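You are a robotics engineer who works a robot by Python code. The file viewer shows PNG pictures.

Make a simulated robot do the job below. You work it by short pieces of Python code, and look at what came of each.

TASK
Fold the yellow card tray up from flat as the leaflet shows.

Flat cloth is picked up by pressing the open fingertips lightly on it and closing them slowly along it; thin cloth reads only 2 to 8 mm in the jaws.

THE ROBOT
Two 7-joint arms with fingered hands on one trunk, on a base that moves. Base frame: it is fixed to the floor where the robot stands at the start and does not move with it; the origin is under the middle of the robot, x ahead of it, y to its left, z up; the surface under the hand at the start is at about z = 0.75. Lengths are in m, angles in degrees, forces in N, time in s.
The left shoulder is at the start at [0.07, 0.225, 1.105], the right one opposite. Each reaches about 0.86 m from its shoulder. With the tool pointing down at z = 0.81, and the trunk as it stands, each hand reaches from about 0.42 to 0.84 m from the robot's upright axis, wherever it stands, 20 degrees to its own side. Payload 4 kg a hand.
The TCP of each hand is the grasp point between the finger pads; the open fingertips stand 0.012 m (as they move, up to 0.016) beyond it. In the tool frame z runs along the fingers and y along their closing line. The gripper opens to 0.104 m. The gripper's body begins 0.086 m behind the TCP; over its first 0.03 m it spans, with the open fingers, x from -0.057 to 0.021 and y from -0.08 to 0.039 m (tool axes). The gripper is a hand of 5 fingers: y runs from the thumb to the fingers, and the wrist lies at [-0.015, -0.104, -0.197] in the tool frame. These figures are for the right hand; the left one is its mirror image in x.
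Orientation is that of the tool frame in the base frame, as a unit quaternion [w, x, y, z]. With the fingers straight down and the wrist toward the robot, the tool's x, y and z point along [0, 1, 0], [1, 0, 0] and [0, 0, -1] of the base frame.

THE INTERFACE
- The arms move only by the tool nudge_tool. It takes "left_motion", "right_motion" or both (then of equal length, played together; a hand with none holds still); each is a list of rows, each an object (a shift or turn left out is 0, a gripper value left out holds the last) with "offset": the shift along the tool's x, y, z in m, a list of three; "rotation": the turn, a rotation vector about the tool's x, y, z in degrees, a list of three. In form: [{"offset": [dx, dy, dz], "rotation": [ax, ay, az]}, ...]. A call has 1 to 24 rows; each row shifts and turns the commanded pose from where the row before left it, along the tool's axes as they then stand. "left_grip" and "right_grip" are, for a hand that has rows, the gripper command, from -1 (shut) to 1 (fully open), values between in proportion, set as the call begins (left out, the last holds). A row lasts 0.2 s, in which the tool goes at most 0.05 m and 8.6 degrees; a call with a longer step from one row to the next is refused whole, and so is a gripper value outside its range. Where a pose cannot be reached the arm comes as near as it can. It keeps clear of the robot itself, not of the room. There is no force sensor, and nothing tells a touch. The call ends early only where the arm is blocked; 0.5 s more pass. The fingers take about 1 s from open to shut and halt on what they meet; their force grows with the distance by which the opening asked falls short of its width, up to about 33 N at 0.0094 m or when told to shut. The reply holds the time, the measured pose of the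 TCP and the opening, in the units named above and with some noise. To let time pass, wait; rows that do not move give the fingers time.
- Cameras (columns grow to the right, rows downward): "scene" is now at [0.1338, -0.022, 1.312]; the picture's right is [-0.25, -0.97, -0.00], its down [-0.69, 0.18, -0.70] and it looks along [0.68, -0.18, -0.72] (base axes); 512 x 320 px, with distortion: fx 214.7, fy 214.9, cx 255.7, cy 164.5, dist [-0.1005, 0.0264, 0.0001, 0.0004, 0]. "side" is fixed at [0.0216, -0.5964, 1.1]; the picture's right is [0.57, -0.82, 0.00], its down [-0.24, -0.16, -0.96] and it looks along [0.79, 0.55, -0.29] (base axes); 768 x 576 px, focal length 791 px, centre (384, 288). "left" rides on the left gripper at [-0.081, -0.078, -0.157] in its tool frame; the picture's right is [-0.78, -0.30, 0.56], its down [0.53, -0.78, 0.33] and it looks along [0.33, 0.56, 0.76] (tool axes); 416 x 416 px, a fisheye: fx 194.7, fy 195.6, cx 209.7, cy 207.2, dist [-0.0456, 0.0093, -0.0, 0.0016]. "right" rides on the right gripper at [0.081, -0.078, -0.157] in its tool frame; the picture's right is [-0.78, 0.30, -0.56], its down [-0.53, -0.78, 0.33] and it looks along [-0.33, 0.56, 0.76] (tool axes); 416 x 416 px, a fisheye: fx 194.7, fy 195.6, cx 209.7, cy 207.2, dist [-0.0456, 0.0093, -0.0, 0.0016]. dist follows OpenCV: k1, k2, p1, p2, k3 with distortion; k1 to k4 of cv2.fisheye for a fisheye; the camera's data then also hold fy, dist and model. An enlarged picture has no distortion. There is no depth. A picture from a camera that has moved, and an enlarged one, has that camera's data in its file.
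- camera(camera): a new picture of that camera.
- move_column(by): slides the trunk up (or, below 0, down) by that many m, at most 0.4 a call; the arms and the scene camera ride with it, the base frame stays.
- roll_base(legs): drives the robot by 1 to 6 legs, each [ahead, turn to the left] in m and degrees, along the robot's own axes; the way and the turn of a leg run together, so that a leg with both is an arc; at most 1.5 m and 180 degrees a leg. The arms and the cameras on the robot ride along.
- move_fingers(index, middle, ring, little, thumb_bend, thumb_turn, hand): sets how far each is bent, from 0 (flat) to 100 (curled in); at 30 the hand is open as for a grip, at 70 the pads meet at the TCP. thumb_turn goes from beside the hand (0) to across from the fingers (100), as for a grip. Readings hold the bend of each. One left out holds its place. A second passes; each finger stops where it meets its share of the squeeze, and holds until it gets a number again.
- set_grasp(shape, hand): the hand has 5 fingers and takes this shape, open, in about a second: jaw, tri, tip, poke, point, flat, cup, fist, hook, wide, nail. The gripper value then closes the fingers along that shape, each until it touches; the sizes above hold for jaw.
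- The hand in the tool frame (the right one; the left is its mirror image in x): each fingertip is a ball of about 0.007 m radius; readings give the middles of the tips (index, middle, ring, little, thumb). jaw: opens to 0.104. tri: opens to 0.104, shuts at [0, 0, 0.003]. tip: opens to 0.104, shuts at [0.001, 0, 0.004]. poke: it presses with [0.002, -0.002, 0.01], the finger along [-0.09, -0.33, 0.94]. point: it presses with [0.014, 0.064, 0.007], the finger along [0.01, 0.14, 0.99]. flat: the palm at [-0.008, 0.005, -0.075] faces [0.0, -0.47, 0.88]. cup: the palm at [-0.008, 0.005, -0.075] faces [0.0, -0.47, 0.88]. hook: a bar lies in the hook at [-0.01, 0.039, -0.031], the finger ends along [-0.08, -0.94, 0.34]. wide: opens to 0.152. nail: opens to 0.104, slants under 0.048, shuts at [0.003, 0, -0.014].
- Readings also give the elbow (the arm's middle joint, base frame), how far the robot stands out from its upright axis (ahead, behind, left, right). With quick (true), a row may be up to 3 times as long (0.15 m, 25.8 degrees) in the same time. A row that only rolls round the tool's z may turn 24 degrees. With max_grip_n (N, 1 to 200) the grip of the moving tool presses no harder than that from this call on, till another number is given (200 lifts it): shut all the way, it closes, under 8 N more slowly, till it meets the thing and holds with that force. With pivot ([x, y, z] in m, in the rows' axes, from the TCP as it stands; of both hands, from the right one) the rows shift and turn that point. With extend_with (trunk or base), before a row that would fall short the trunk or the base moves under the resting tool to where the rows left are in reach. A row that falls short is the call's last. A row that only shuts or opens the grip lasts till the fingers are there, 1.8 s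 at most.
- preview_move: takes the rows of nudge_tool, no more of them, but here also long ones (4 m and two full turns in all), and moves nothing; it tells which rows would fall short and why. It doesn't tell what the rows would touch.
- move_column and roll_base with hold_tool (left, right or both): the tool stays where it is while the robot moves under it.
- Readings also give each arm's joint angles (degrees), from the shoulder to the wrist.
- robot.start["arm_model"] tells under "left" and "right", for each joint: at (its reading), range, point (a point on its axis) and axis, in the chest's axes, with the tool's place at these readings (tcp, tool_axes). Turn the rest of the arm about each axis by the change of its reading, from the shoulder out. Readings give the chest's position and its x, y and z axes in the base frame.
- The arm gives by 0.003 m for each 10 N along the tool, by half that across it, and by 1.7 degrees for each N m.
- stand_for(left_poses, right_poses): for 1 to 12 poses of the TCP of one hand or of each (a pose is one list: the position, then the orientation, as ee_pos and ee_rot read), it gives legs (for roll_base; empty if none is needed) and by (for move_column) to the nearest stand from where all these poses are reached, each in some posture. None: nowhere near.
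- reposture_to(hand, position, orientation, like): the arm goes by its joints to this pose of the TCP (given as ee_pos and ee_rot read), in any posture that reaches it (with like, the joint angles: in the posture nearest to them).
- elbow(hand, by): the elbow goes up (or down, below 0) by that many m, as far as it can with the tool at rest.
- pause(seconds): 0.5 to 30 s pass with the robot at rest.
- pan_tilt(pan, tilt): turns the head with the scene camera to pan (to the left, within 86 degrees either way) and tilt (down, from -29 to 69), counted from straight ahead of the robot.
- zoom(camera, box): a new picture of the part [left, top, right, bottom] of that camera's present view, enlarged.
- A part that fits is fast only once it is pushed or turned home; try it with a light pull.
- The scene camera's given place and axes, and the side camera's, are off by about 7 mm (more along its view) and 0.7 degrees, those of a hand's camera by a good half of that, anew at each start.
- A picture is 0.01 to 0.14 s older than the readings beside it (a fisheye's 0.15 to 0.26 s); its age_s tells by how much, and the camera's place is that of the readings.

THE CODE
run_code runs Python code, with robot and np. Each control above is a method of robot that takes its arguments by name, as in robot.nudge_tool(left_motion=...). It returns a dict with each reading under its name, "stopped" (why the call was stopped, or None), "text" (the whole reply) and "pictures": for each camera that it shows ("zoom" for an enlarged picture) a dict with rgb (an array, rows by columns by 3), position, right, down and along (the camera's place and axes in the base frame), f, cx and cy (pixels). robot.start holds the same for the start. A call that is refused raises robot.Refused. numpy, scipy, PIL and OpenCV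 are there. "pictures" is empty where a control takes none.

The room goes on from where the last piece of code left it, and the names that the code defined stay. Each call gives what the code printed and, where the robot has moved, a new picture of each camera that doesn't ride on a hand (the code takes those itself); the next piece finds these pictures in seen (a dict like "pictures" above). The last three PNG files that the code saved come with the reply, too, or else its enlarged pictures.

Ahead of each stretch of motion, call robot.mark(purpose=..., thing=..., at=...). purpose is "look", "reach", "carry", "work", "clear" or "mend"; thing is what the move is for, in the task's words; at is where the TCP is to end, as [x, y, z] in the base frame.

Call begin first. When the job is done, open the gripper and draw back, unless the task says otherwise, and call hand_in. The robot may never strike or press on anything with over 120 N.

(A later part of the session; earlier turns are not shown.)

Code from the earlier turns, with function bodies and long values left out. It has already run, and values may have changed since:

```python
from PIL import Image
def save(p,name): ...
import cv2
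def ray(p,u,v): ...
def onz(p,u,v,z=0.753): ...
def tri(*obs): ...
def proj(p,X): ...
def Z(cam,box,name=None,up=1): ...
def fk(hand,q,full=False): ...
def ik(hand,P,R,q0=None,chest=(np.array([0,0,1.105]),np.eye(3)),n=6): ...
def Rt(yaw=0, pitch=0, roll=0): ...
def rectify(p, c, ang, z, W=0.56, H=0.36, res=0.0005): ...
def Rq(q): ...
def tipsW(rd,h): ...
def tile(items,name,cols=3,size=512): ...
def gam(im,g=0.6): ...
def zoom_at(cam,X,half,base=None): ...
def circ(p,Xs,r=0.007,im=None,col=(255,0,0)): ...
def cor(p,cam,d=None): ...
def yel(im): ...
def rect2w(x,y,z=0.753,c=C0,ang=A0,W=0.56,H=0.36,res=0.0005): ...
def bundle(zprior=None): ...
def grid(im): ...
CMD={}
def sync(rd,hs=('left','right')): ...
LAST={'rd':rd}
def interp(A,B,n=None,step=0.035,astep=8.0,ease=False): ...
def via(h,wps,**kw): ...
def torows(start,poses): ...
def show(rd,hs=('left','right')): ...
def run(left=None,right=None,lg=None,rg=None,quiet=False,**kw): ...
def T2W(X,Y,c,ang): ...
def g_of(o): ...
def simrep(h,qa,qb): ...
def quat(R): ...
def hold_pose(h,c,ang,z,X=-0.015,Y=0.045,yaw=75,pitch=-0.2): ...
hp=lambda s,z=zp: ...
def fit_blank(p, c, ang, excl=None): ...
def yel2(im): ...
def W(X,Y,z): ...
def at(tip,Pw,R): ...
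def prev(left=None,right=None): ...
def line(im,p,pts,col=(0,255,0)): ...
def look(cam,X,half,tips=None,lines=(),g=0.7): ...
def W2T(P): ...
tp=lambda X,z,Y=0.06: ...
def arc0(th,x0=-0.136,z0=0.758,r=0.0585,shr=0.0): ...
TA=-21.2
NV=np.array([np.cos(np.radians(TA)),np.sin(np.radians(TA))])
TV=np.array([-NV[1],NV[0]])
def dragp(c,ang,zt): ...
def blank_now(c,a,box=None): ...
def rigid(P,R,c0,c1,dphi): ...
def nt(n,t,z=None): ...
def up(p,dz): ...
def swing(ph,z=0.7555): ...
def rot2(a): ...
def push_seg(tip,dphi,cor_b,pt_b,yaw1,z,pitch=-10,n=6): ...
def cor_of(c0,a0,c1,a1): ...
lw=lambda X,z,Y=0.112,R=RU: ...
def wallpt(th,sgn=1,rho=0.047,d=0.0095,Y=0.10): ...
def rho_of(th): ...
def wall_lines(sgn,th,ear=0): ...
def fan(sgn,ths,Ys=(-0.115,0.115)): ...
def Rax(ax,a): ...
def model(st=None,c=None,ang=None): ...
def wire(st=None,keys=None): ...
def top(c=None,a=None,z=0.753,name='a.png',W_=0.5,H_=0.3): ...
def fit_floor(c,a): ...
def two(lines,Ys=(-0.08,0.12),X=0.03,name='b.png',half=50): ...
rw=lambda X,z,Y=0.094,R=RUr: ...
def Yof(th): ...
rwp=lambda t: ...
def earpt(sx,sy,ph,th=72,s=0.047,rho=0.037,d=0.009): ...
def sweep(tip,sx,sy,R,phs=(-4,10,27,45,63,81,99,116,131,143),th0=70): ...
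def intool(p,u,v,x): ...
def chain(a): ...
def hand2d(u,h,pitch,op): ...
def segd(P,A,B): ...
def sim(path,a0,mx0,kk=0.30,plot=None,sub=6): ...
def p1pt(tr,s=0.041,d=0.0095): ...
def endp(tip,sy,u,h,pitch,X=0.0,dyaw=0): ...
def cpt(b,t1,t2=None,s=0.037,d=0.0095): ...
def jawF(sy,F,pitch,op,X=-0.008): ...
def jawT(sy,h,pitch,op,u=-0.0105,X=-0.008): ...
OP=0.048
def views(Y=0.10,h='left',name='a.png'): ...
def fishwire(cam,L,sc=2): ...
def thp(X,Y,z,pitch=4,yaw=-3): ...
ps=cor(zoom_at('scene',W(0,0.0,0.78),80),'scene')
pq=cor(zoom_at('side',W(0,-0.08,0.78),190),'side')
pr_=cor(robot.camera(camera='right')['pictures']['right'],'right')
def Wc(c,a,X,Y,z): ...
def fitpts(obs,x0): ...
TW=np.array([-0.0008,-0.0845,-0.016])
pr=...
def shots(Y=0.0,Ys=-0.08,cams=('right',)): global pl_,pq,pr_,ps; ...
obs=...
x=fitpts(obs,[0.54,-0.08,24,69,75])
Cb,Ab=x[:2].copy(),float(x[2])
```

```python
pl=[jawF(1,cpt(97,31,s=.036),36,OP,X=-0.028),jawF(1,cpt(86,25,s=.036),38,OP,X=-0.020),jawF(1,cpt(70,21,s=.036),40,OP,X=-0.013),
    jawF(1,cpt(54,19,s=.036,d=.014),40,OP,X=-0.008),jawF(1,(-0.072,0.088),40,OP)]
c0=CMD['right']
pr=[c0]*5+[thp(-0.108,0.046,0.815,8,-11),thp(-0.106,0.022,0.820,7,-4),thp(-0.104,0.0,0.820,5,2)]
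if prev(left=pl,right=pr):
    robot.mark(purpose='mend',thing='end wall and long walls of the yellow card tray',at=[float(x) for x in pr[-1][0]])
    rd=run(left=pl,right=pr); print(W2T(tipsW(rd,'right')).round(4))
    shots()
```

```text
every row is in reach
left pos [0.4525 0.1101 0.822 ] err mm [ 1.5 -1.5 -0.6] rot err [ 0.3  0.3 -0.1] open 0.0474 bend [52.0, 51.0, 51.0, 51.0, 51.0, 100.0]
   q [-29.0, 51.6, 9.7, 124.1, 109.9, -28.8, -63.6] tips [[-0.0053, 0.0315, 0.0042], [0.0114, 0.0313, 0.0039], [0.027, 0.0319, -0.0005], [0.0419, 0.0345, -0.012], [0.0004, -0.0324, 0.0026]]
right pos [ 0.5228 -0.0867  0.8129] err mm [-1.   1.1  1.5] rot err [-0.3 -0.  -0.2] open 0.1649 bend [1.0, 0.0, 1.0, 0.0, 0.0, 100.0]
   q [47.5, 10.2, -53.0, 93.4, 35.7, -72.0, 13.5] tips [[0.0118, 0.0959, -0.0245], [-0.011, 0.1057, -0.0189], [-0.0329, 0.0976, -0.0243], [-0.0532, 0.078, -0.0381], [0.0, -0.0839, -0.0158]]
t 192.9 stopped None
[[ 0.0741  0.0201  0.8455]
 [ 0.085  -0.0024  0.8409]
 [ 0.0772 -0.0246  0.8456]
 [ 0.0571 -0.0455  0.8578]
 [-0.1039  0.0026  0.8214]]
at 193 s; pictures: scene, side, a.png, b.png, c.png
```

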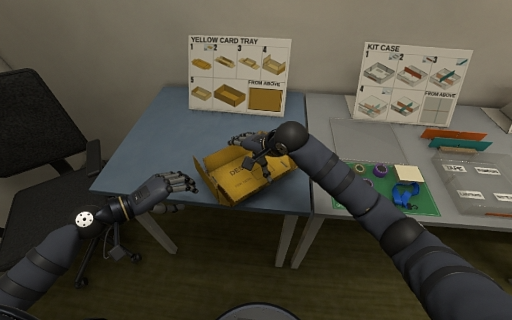

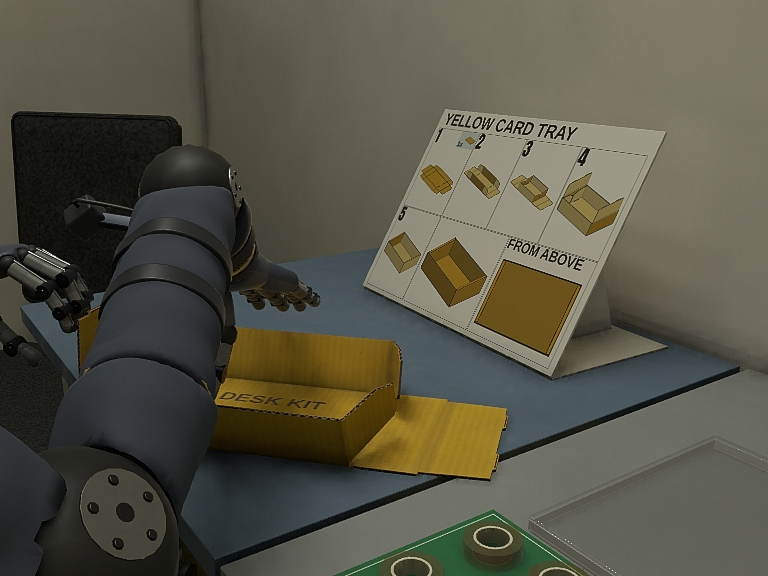

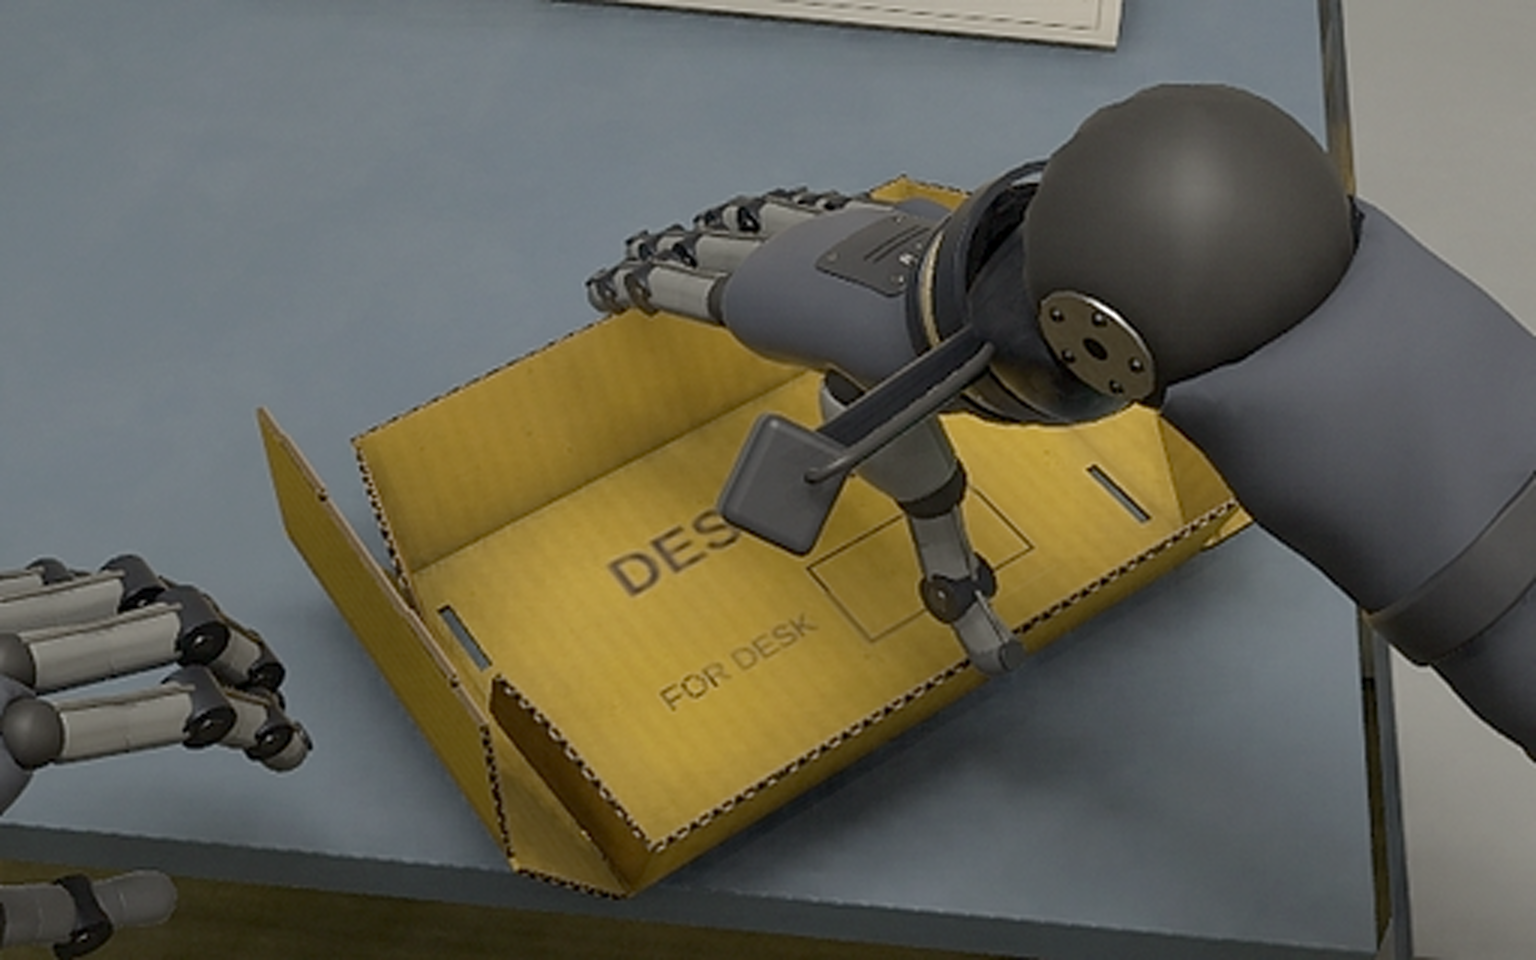

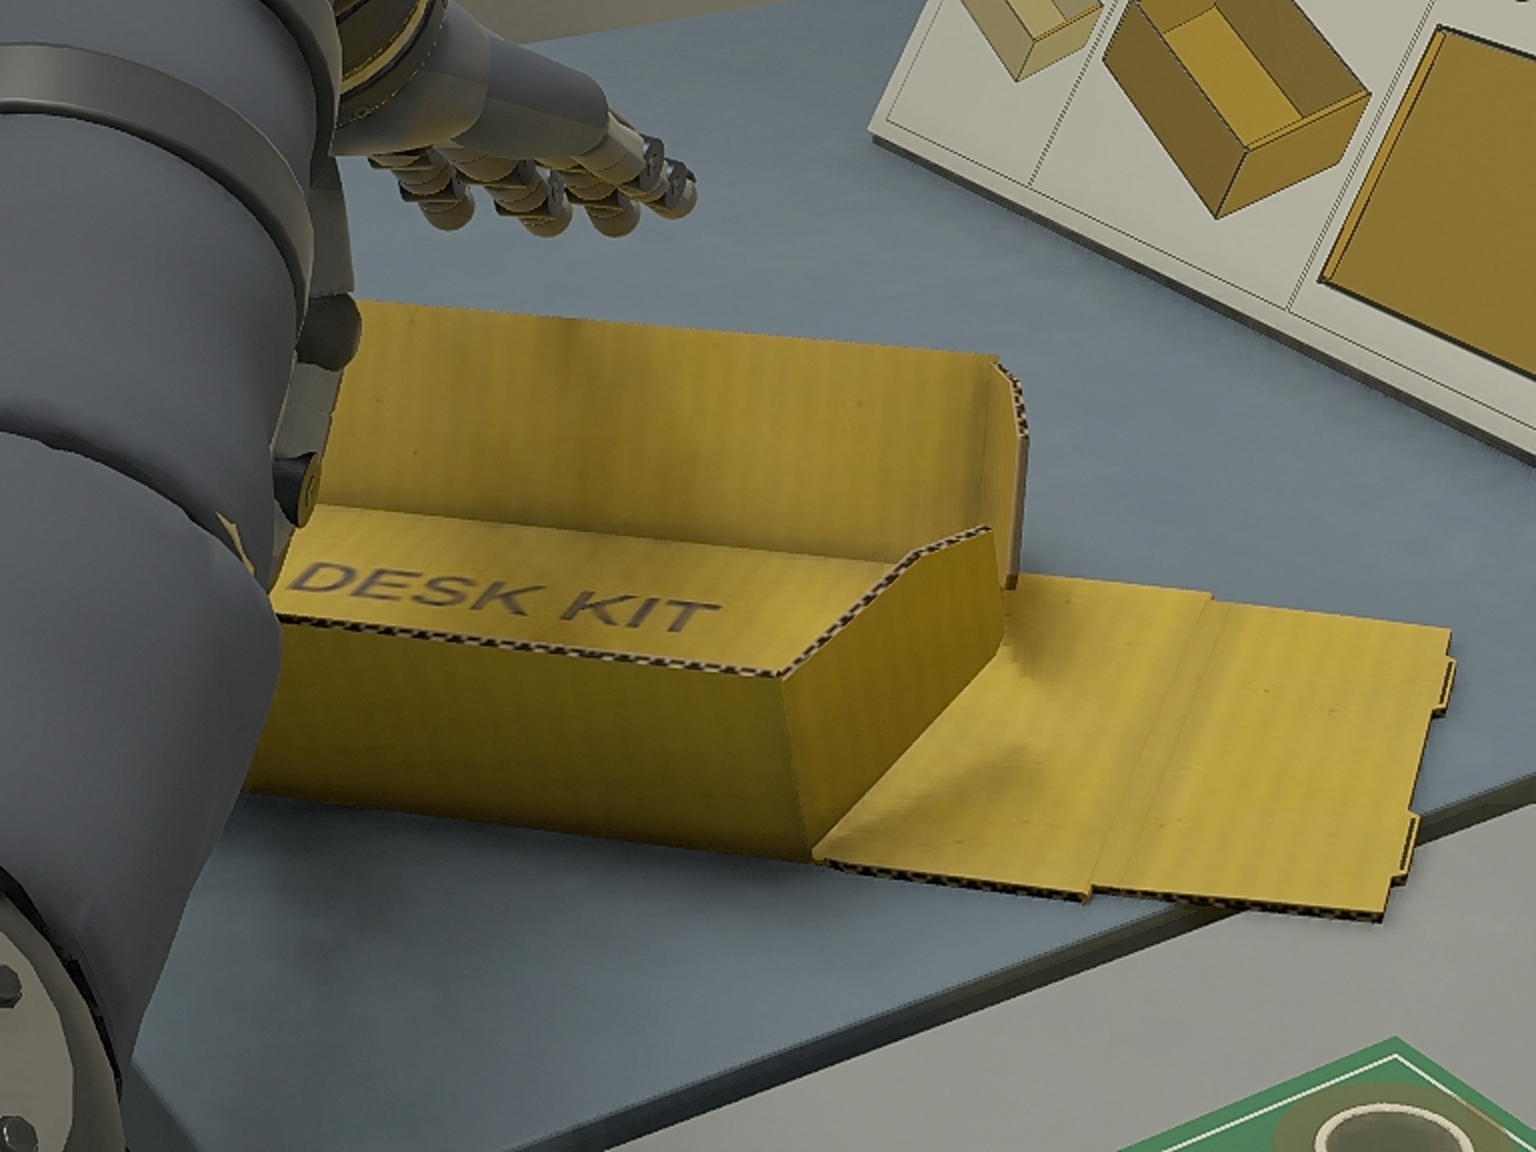

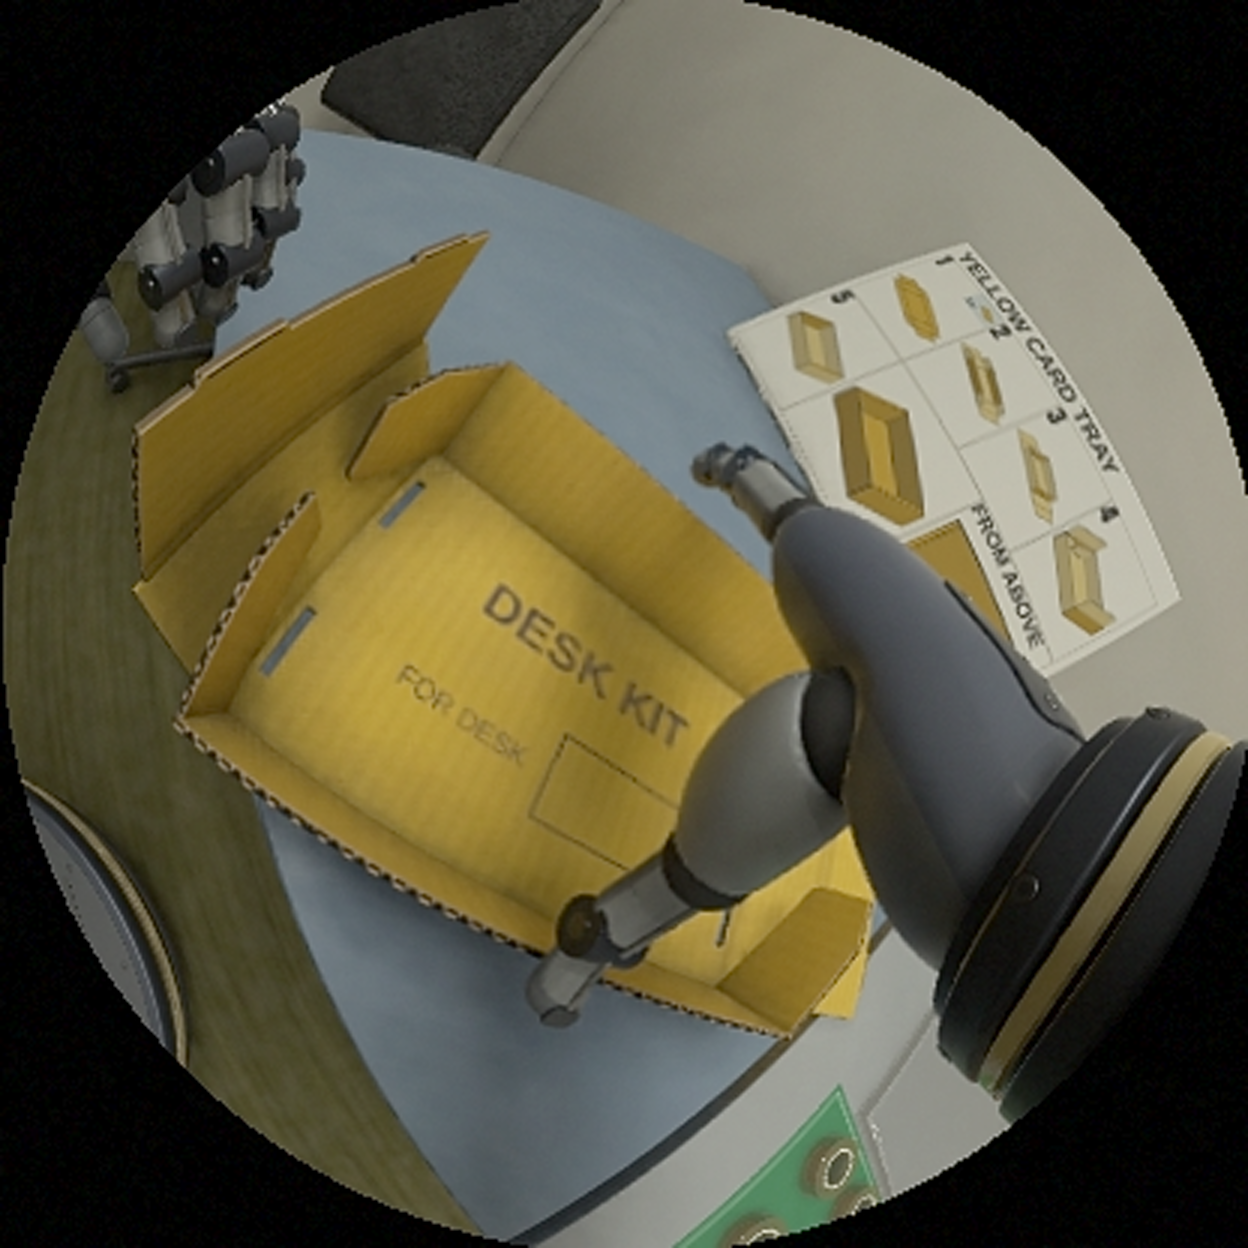

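```python
obs=[(pq,2,(997,356),('w',1,-1)),(pq,2,(782,676),('w',-1,-1)),(pq,2,(812,861),('p',-.078,-.116,.750)),(pq,2,(1090,893),('p',-.0775,-.178,.753)),(pq,2,(1212,593),('p',.0775,-.178,.753)),
     (pq,2,(1385,910),('p',-.071,-.2405,.753)),(pq,2,(1451,630),('p',.071,-.2405,.753)),
     (ps,3,(651,849),('w',-1,1)),(ps,3,(630,896),('p',-.078,.117,.750)),(ps,3,(903,177),('w',1,-1)),(ps,3,(353,440),('w',1,1)),(ps,3,(413,574),('p',.075,.115,.753)),
     (ps,3,(445,607),('p',.056,.112,.753)),(ps,3,(1092,467),('p',-.025,-.112,.753)),
     (pr_,3,(178,724),('w',-1,1)),(pr_,3,(788,1038),('w',-1,-1)),(pr_,3,(510,363),('w',1,1)),(pr_,3,(441,453),('p',.075,.115,.753)),(pr_,3,(267,674),('p',-.056,.112,.753))]
x=fitpts(obs,[0.545,-0.085,22,71,69])
Cb,Ab=x[:2].copy(),float(x[2]); print(Cb@NV,Cb@TV,Ab-TA)
print(W2T(tipsW(LAST['rd'],'right')).round(4)); print('edges',0.0765+0.0585*np.cos(np.radians(x[3:])),0.7515+0.0585*np.sin(np.radians(x[3:])))
P,R=CMD['right']; print(W2T(P+R@TW).round(4), W2T(P+R@np.array([-0.011,0.1057,-0.0189])).round(4))
```

```text
[ 0.5501 -0.0839 20.3966 72.0978 67.2535] res mm [-1.6 -0.2 -1.8  0.1 -0.5  1.2 -0.5 -1.  -0.4  0.4 -0.4  0.1 -0.2  0.2
  0.6  1.  -0.7  1.2  0.1  0.7 -0.3  0.7 -2.   1.7 -1.7  0.9 -1.5  0.5
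  2.1  1.2  2.8 -0.2  3.   1.   2.5  3.6  2.9 -0. ]
0.5432465113664801 0.1207113575535867 41.59663699438032
[[ 0.0657  0.0258  0.8455]
 [ 0.0776  0.0038  0.8409]
 [ 0.0707 -0.0187  0.8456]
 [ 0.0516 -0.0404  0.8578]
 [-0.1113  0.0006  0.8214]]
edges [0.0945 0.0991] [0.8072 0.8055]
[[-0.1113 -0.002   0.82  ]] [[0.0781 0.0027 0.8395]]
at 193 s; pictures: none, as the robot has not moved
```

```python
TM=np.array([-0.011,0.1057,-0.0189]); TW=np.array([0.0,-0.0839,-0.0158])
def mdp(X,Y,z,pitch=-5,yaw=-3.3): return at(TM,W(X,Y,z),Rt(Ab+yaw,pitch))
for p in [mdp(0.0975,0,0.807)]: print(W2T(p[0]+p[1]@TW).round(4))
pr=[mdp(0.091,0,0.831,1,1),mdp(0.098,-0.003,0.819,-4,-2),mdp(0.098,-0.005,0.807,-5),mdp(0.0915,-0.005,0.808,-5),mdp(0.085,-0.005,0.809,-5)]
if prev(right=pr):
    robot.mark(purpose='work',thing='long walls of the yellow card tray',at=[float(x) for x in pr[-1][0]])
    rd=run(right=pr); print(W2T(tipsW(rd,'right')).round(4))
    L=wire({'wl':84,'wr':67},['wl','wr','floor'])
    a=cv2.resize(look('scene',W(0,0.02,0.78),75,None,L),None,fx=1.5,fy=1.5)
    tile([fishwire('right',L,1.8),a,look('side',W(0.0,-0.03,0.80),150,tipsW(LAST['rd'],'right'),L)],'a.png',2)
```

```text
[[-0.0907  0.0219  0.8204]]
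every row is in reach
right pos [ 0.5253 -0.0787  0.799 ] err mm [-0.8  1.2 -0.4] rot err [-0.1 -0.   0.1] open 0.1649 bend [1.0, 0.0, 1.0, 0.0, 0.0, 100.0]
   q [50.9, 3.9, -54.7, 85.3, 33.1, -81.2, 20.4] tips [[0.0118, 0.0959, -0.0245], [-0.0097, 0.1075, -0.0223], [-0.0329, 0.0976, -0.0243], [-0.0532, 0.078, -0.0381], [0.0, -0.0839, -0.0158]]
t 194.4 stopped None
[[ 0.0767  0.0199  0.815 ]
 [ 0.0869 -0.0022  0.8118]
 [ 0.0759 -0.0248  0.8147]
 [ 0.0565 -0.044   0.8303]
 [-0.1035  0.0182  0.8221]]
at 194 s; pictures: scene, side, a.png
```

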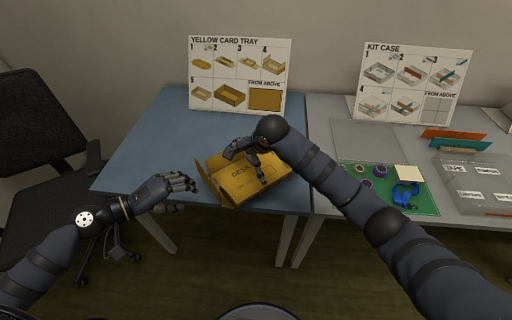

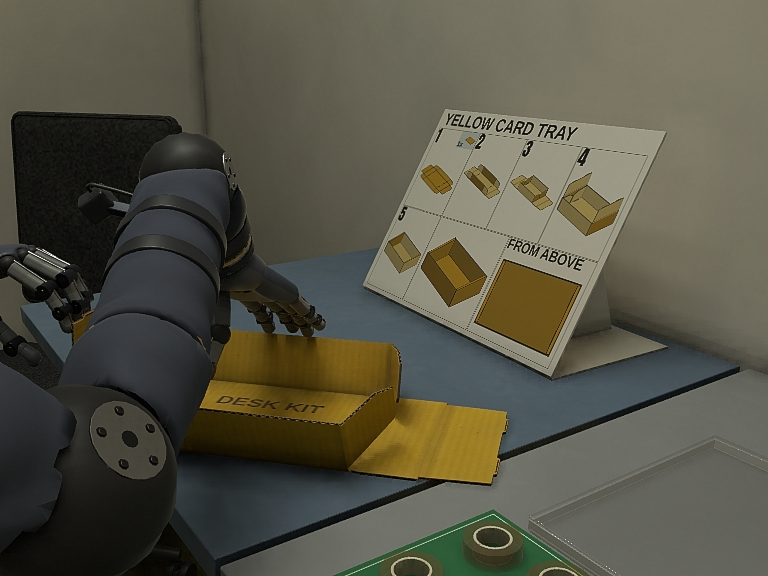

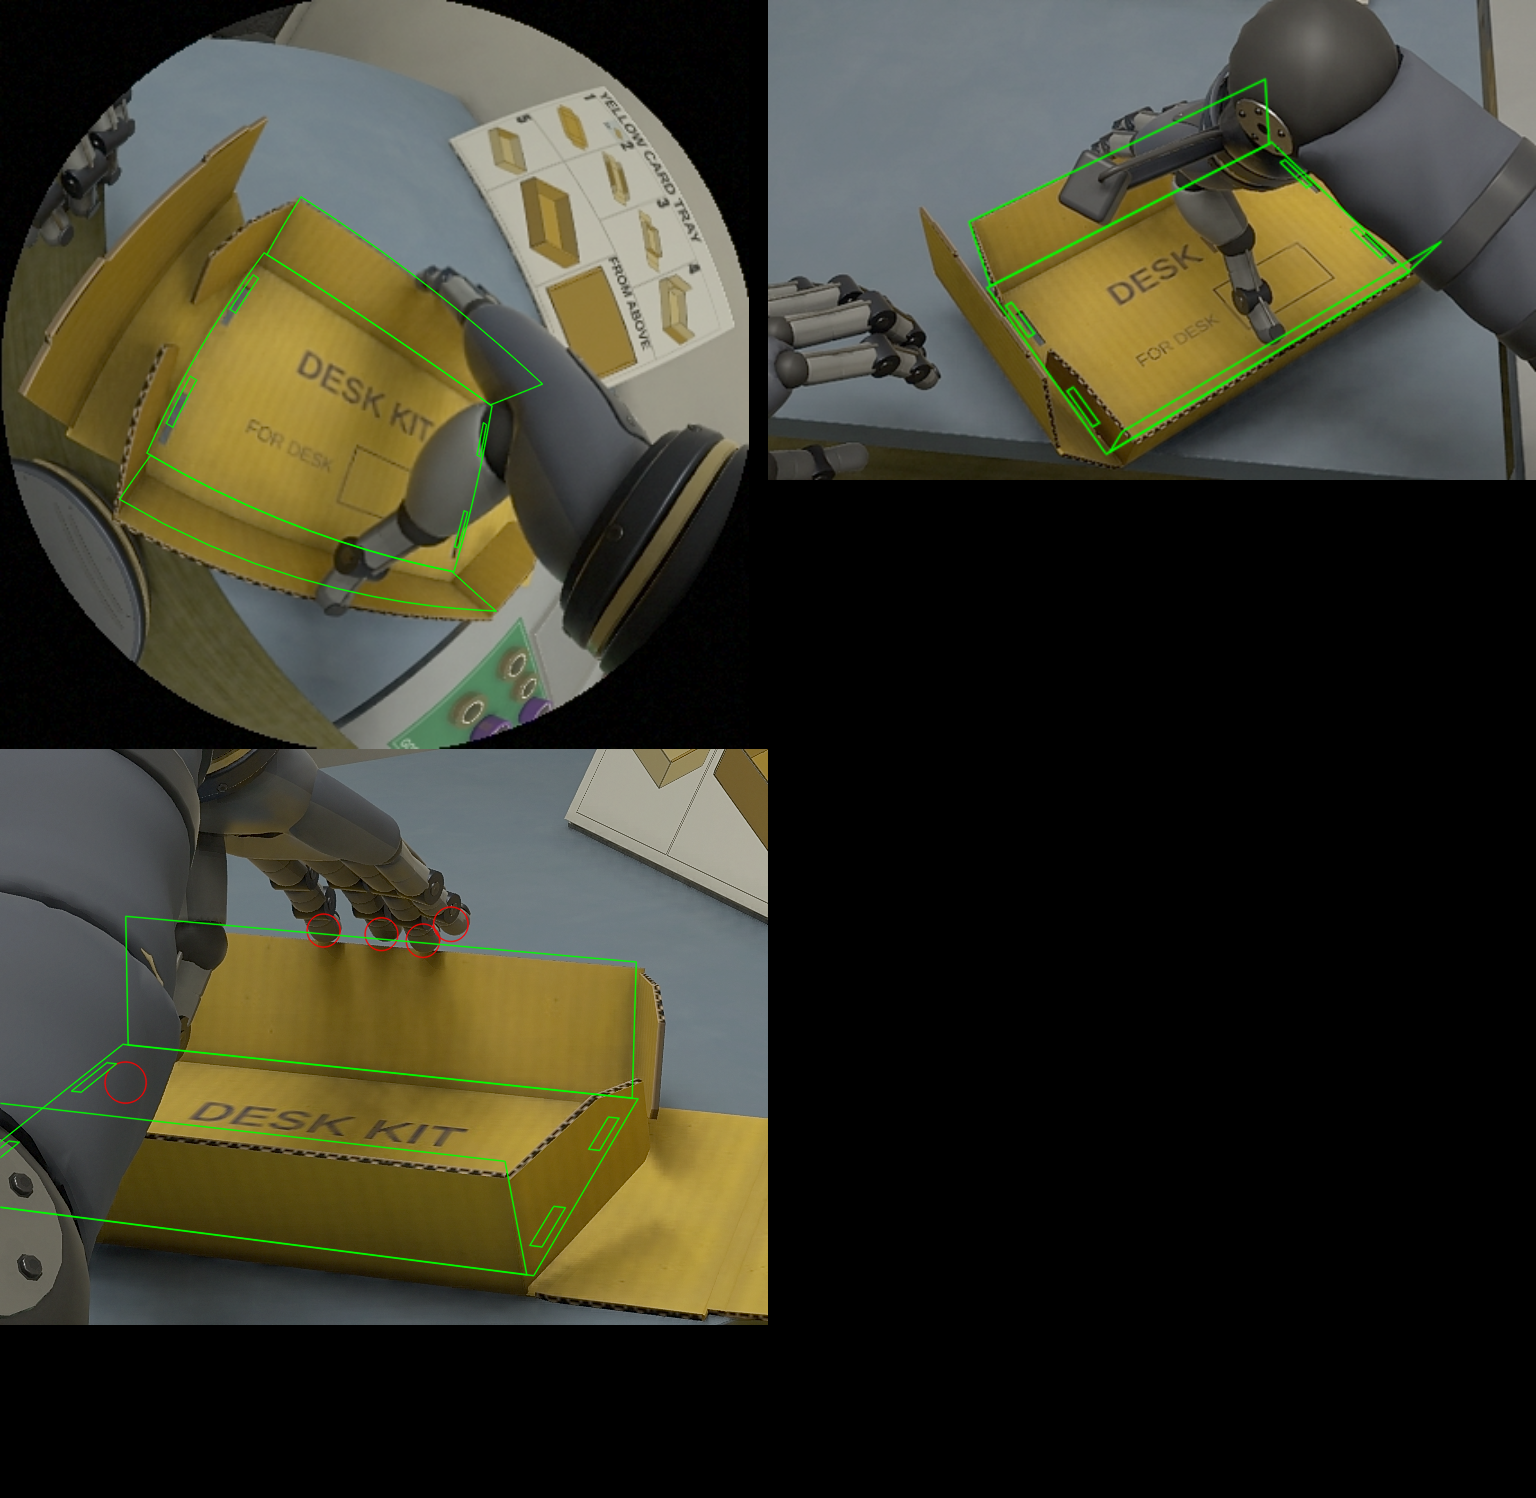

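```python
pr=[mdp(0.086,-0.005,0.804,-6),mdp(0.086,-0.005,0.800,-6.5),mdp(0.079,-0.005,0.8005,-6.5),mdp(0.072,-0.005,0.801,-6.5)]
if prev(right=pr):
    robot.mark(purpose='work',thing='long walls of the yellow card tray',at=[float(x) for x in pr[-1][0]])
    rd=run(right=pr); print(W2T(tipsW(rd,'right')).round(4))
    shots()
```

```text
every row is in reach
right pos [ 0.5145 -0.0836  0.7931] err mm [ 0.8  0.9 -1.1] rot err [ 0.  -0.1  0.1] open 0.1649 bend [1.0, 1.0, 1.0, 0.0, 0.0, 100.0]
   q [50.0, 4.9, -54.6, 86.9, 33.8, -82.6, 20.5] tips [[0.0118, 0.0959, -0.0245], [-0.0106, 0.1048, -0.018], [-0.0329, 0.0976, -0.0243], [-0.0532, 0.078, -0.0381], [0.0, -0.0839, -0.0158]]
t 195.7 stopped None
[[ 0.0652  0.019   0.8068]
 [ 0.0721 -0.0038  0.7993]
 [ 0.0644 -0.0257  0.8064]
 [ 0.0454 -0.045   0.8223]
 [-0.1148  0.0173  0.8181]]
at 196 s; pictures: scene, side, a.png, b.png, c.png
```

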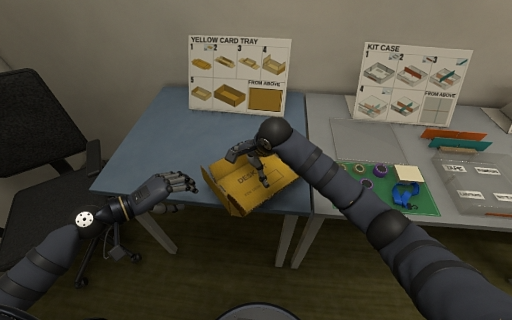

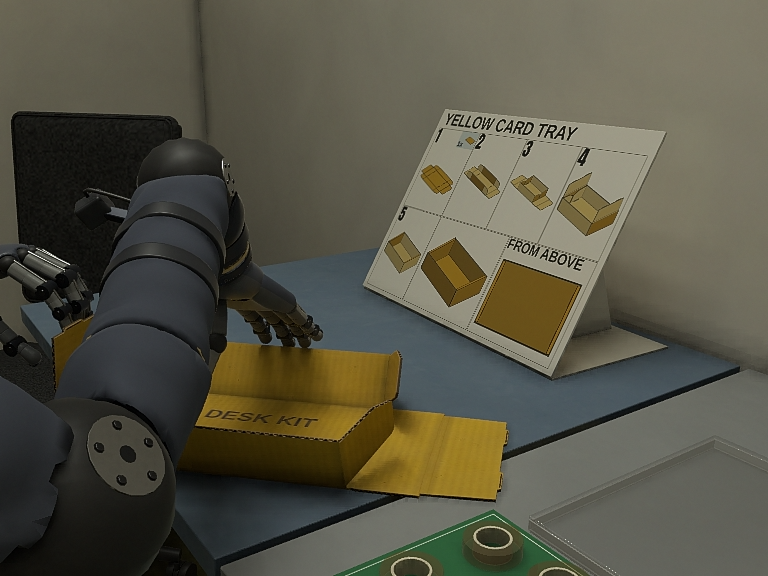

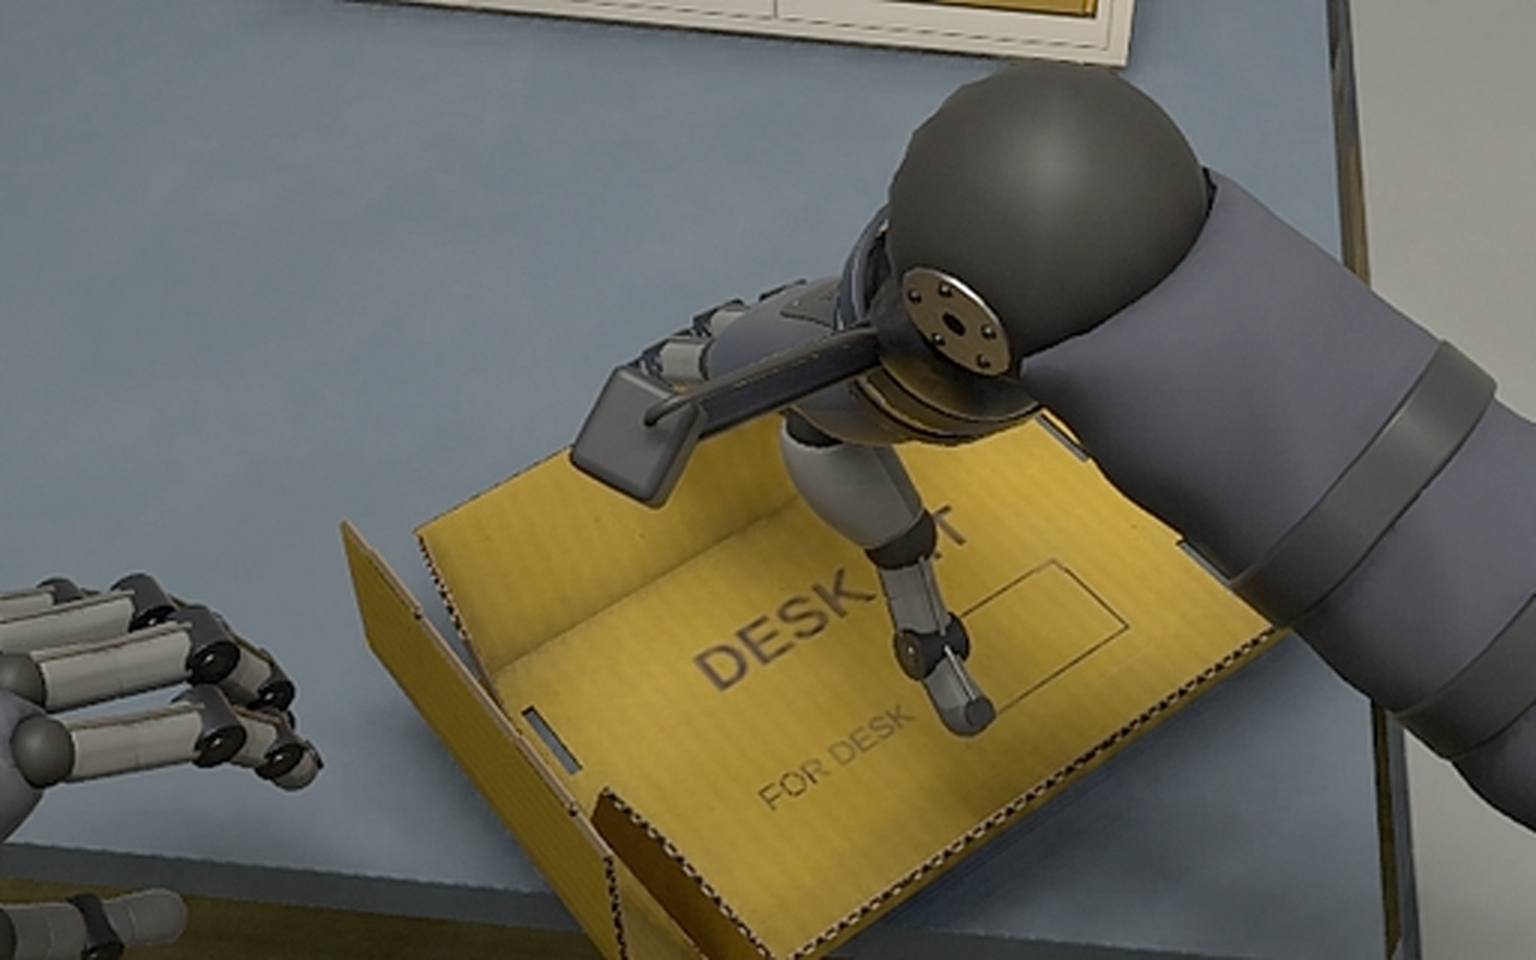

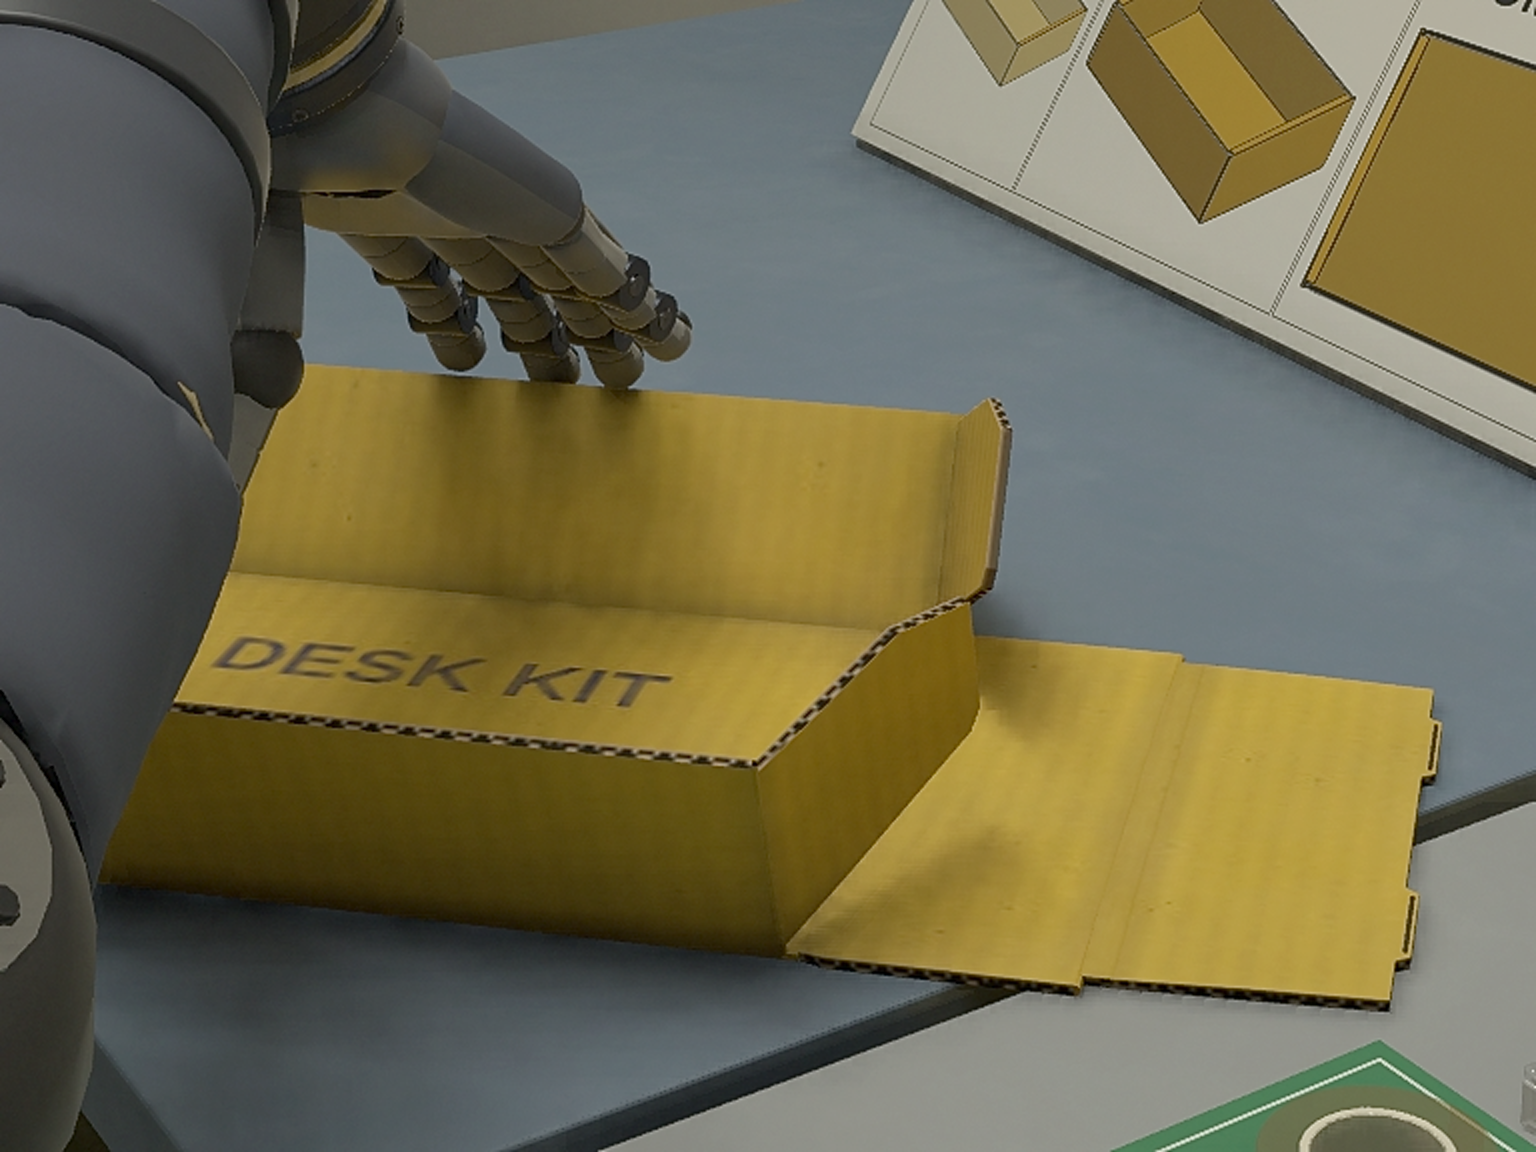

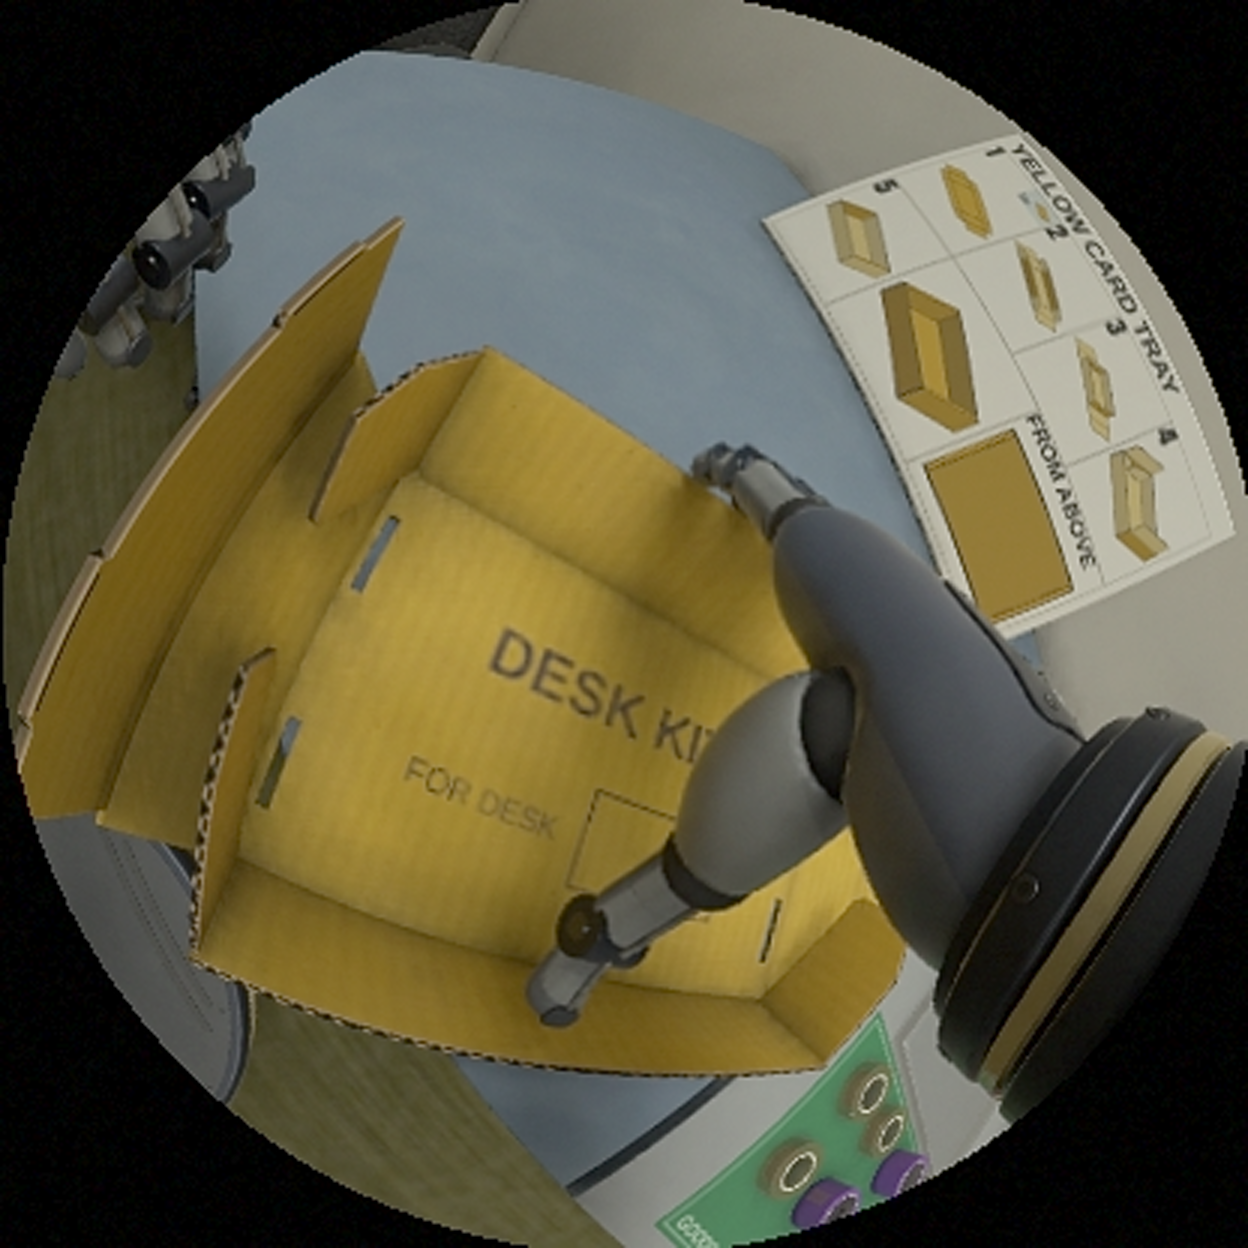

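```python
pr=[mdp(0.068,-0.008,0.815,-3,-2),mdp(0.055,-0.018,0.835,1,0),mdp(0.040,-0.030,0.843,5,2)]
if prev(right=pr):
    robot.mark(purpose='mend',thing='long walls of the yellow card tray',at=[float(x) for x in pr[-1][0]])
    rd=run(right=pr); print(W2T(tipsW(rd,'right')).round(4))
    shots()
```

```text
every row is in reach
right pos [ 0.498  -0.1272  0.8167] err mm [-0.1  0.2  1.7] rot err [ 0.1 -0.4 -0. ] open 0.1649 bend [1.0, 0.0, 1.0, 0.0, 0.0, 100.0]
   q [45.2, 17.4, -51.0, 101.2, 37.2, -73.2, 15.2] tips [[0.0118, 0.0959, -0.0245], [-0.0107, 0.106, -0.0194], [-0.0329, 0.0976, -0.0243], [-0.0532, 0.078, -0.0381], [0.0, -0.0839, -0.0158]]
t 196.8 stopped None
[[ 0.0287 -0.0074  0.8502]
 [ 0.04   -0.0295  0.8461]
 [ 0.032  -0.052   0.8502]
 [ 0.0119 -0.073   0.8621]
 [-0.1489 -0.0253  0.8245]]
at 197 s; pictures: scene, side, a.png, b.png, c.png
```

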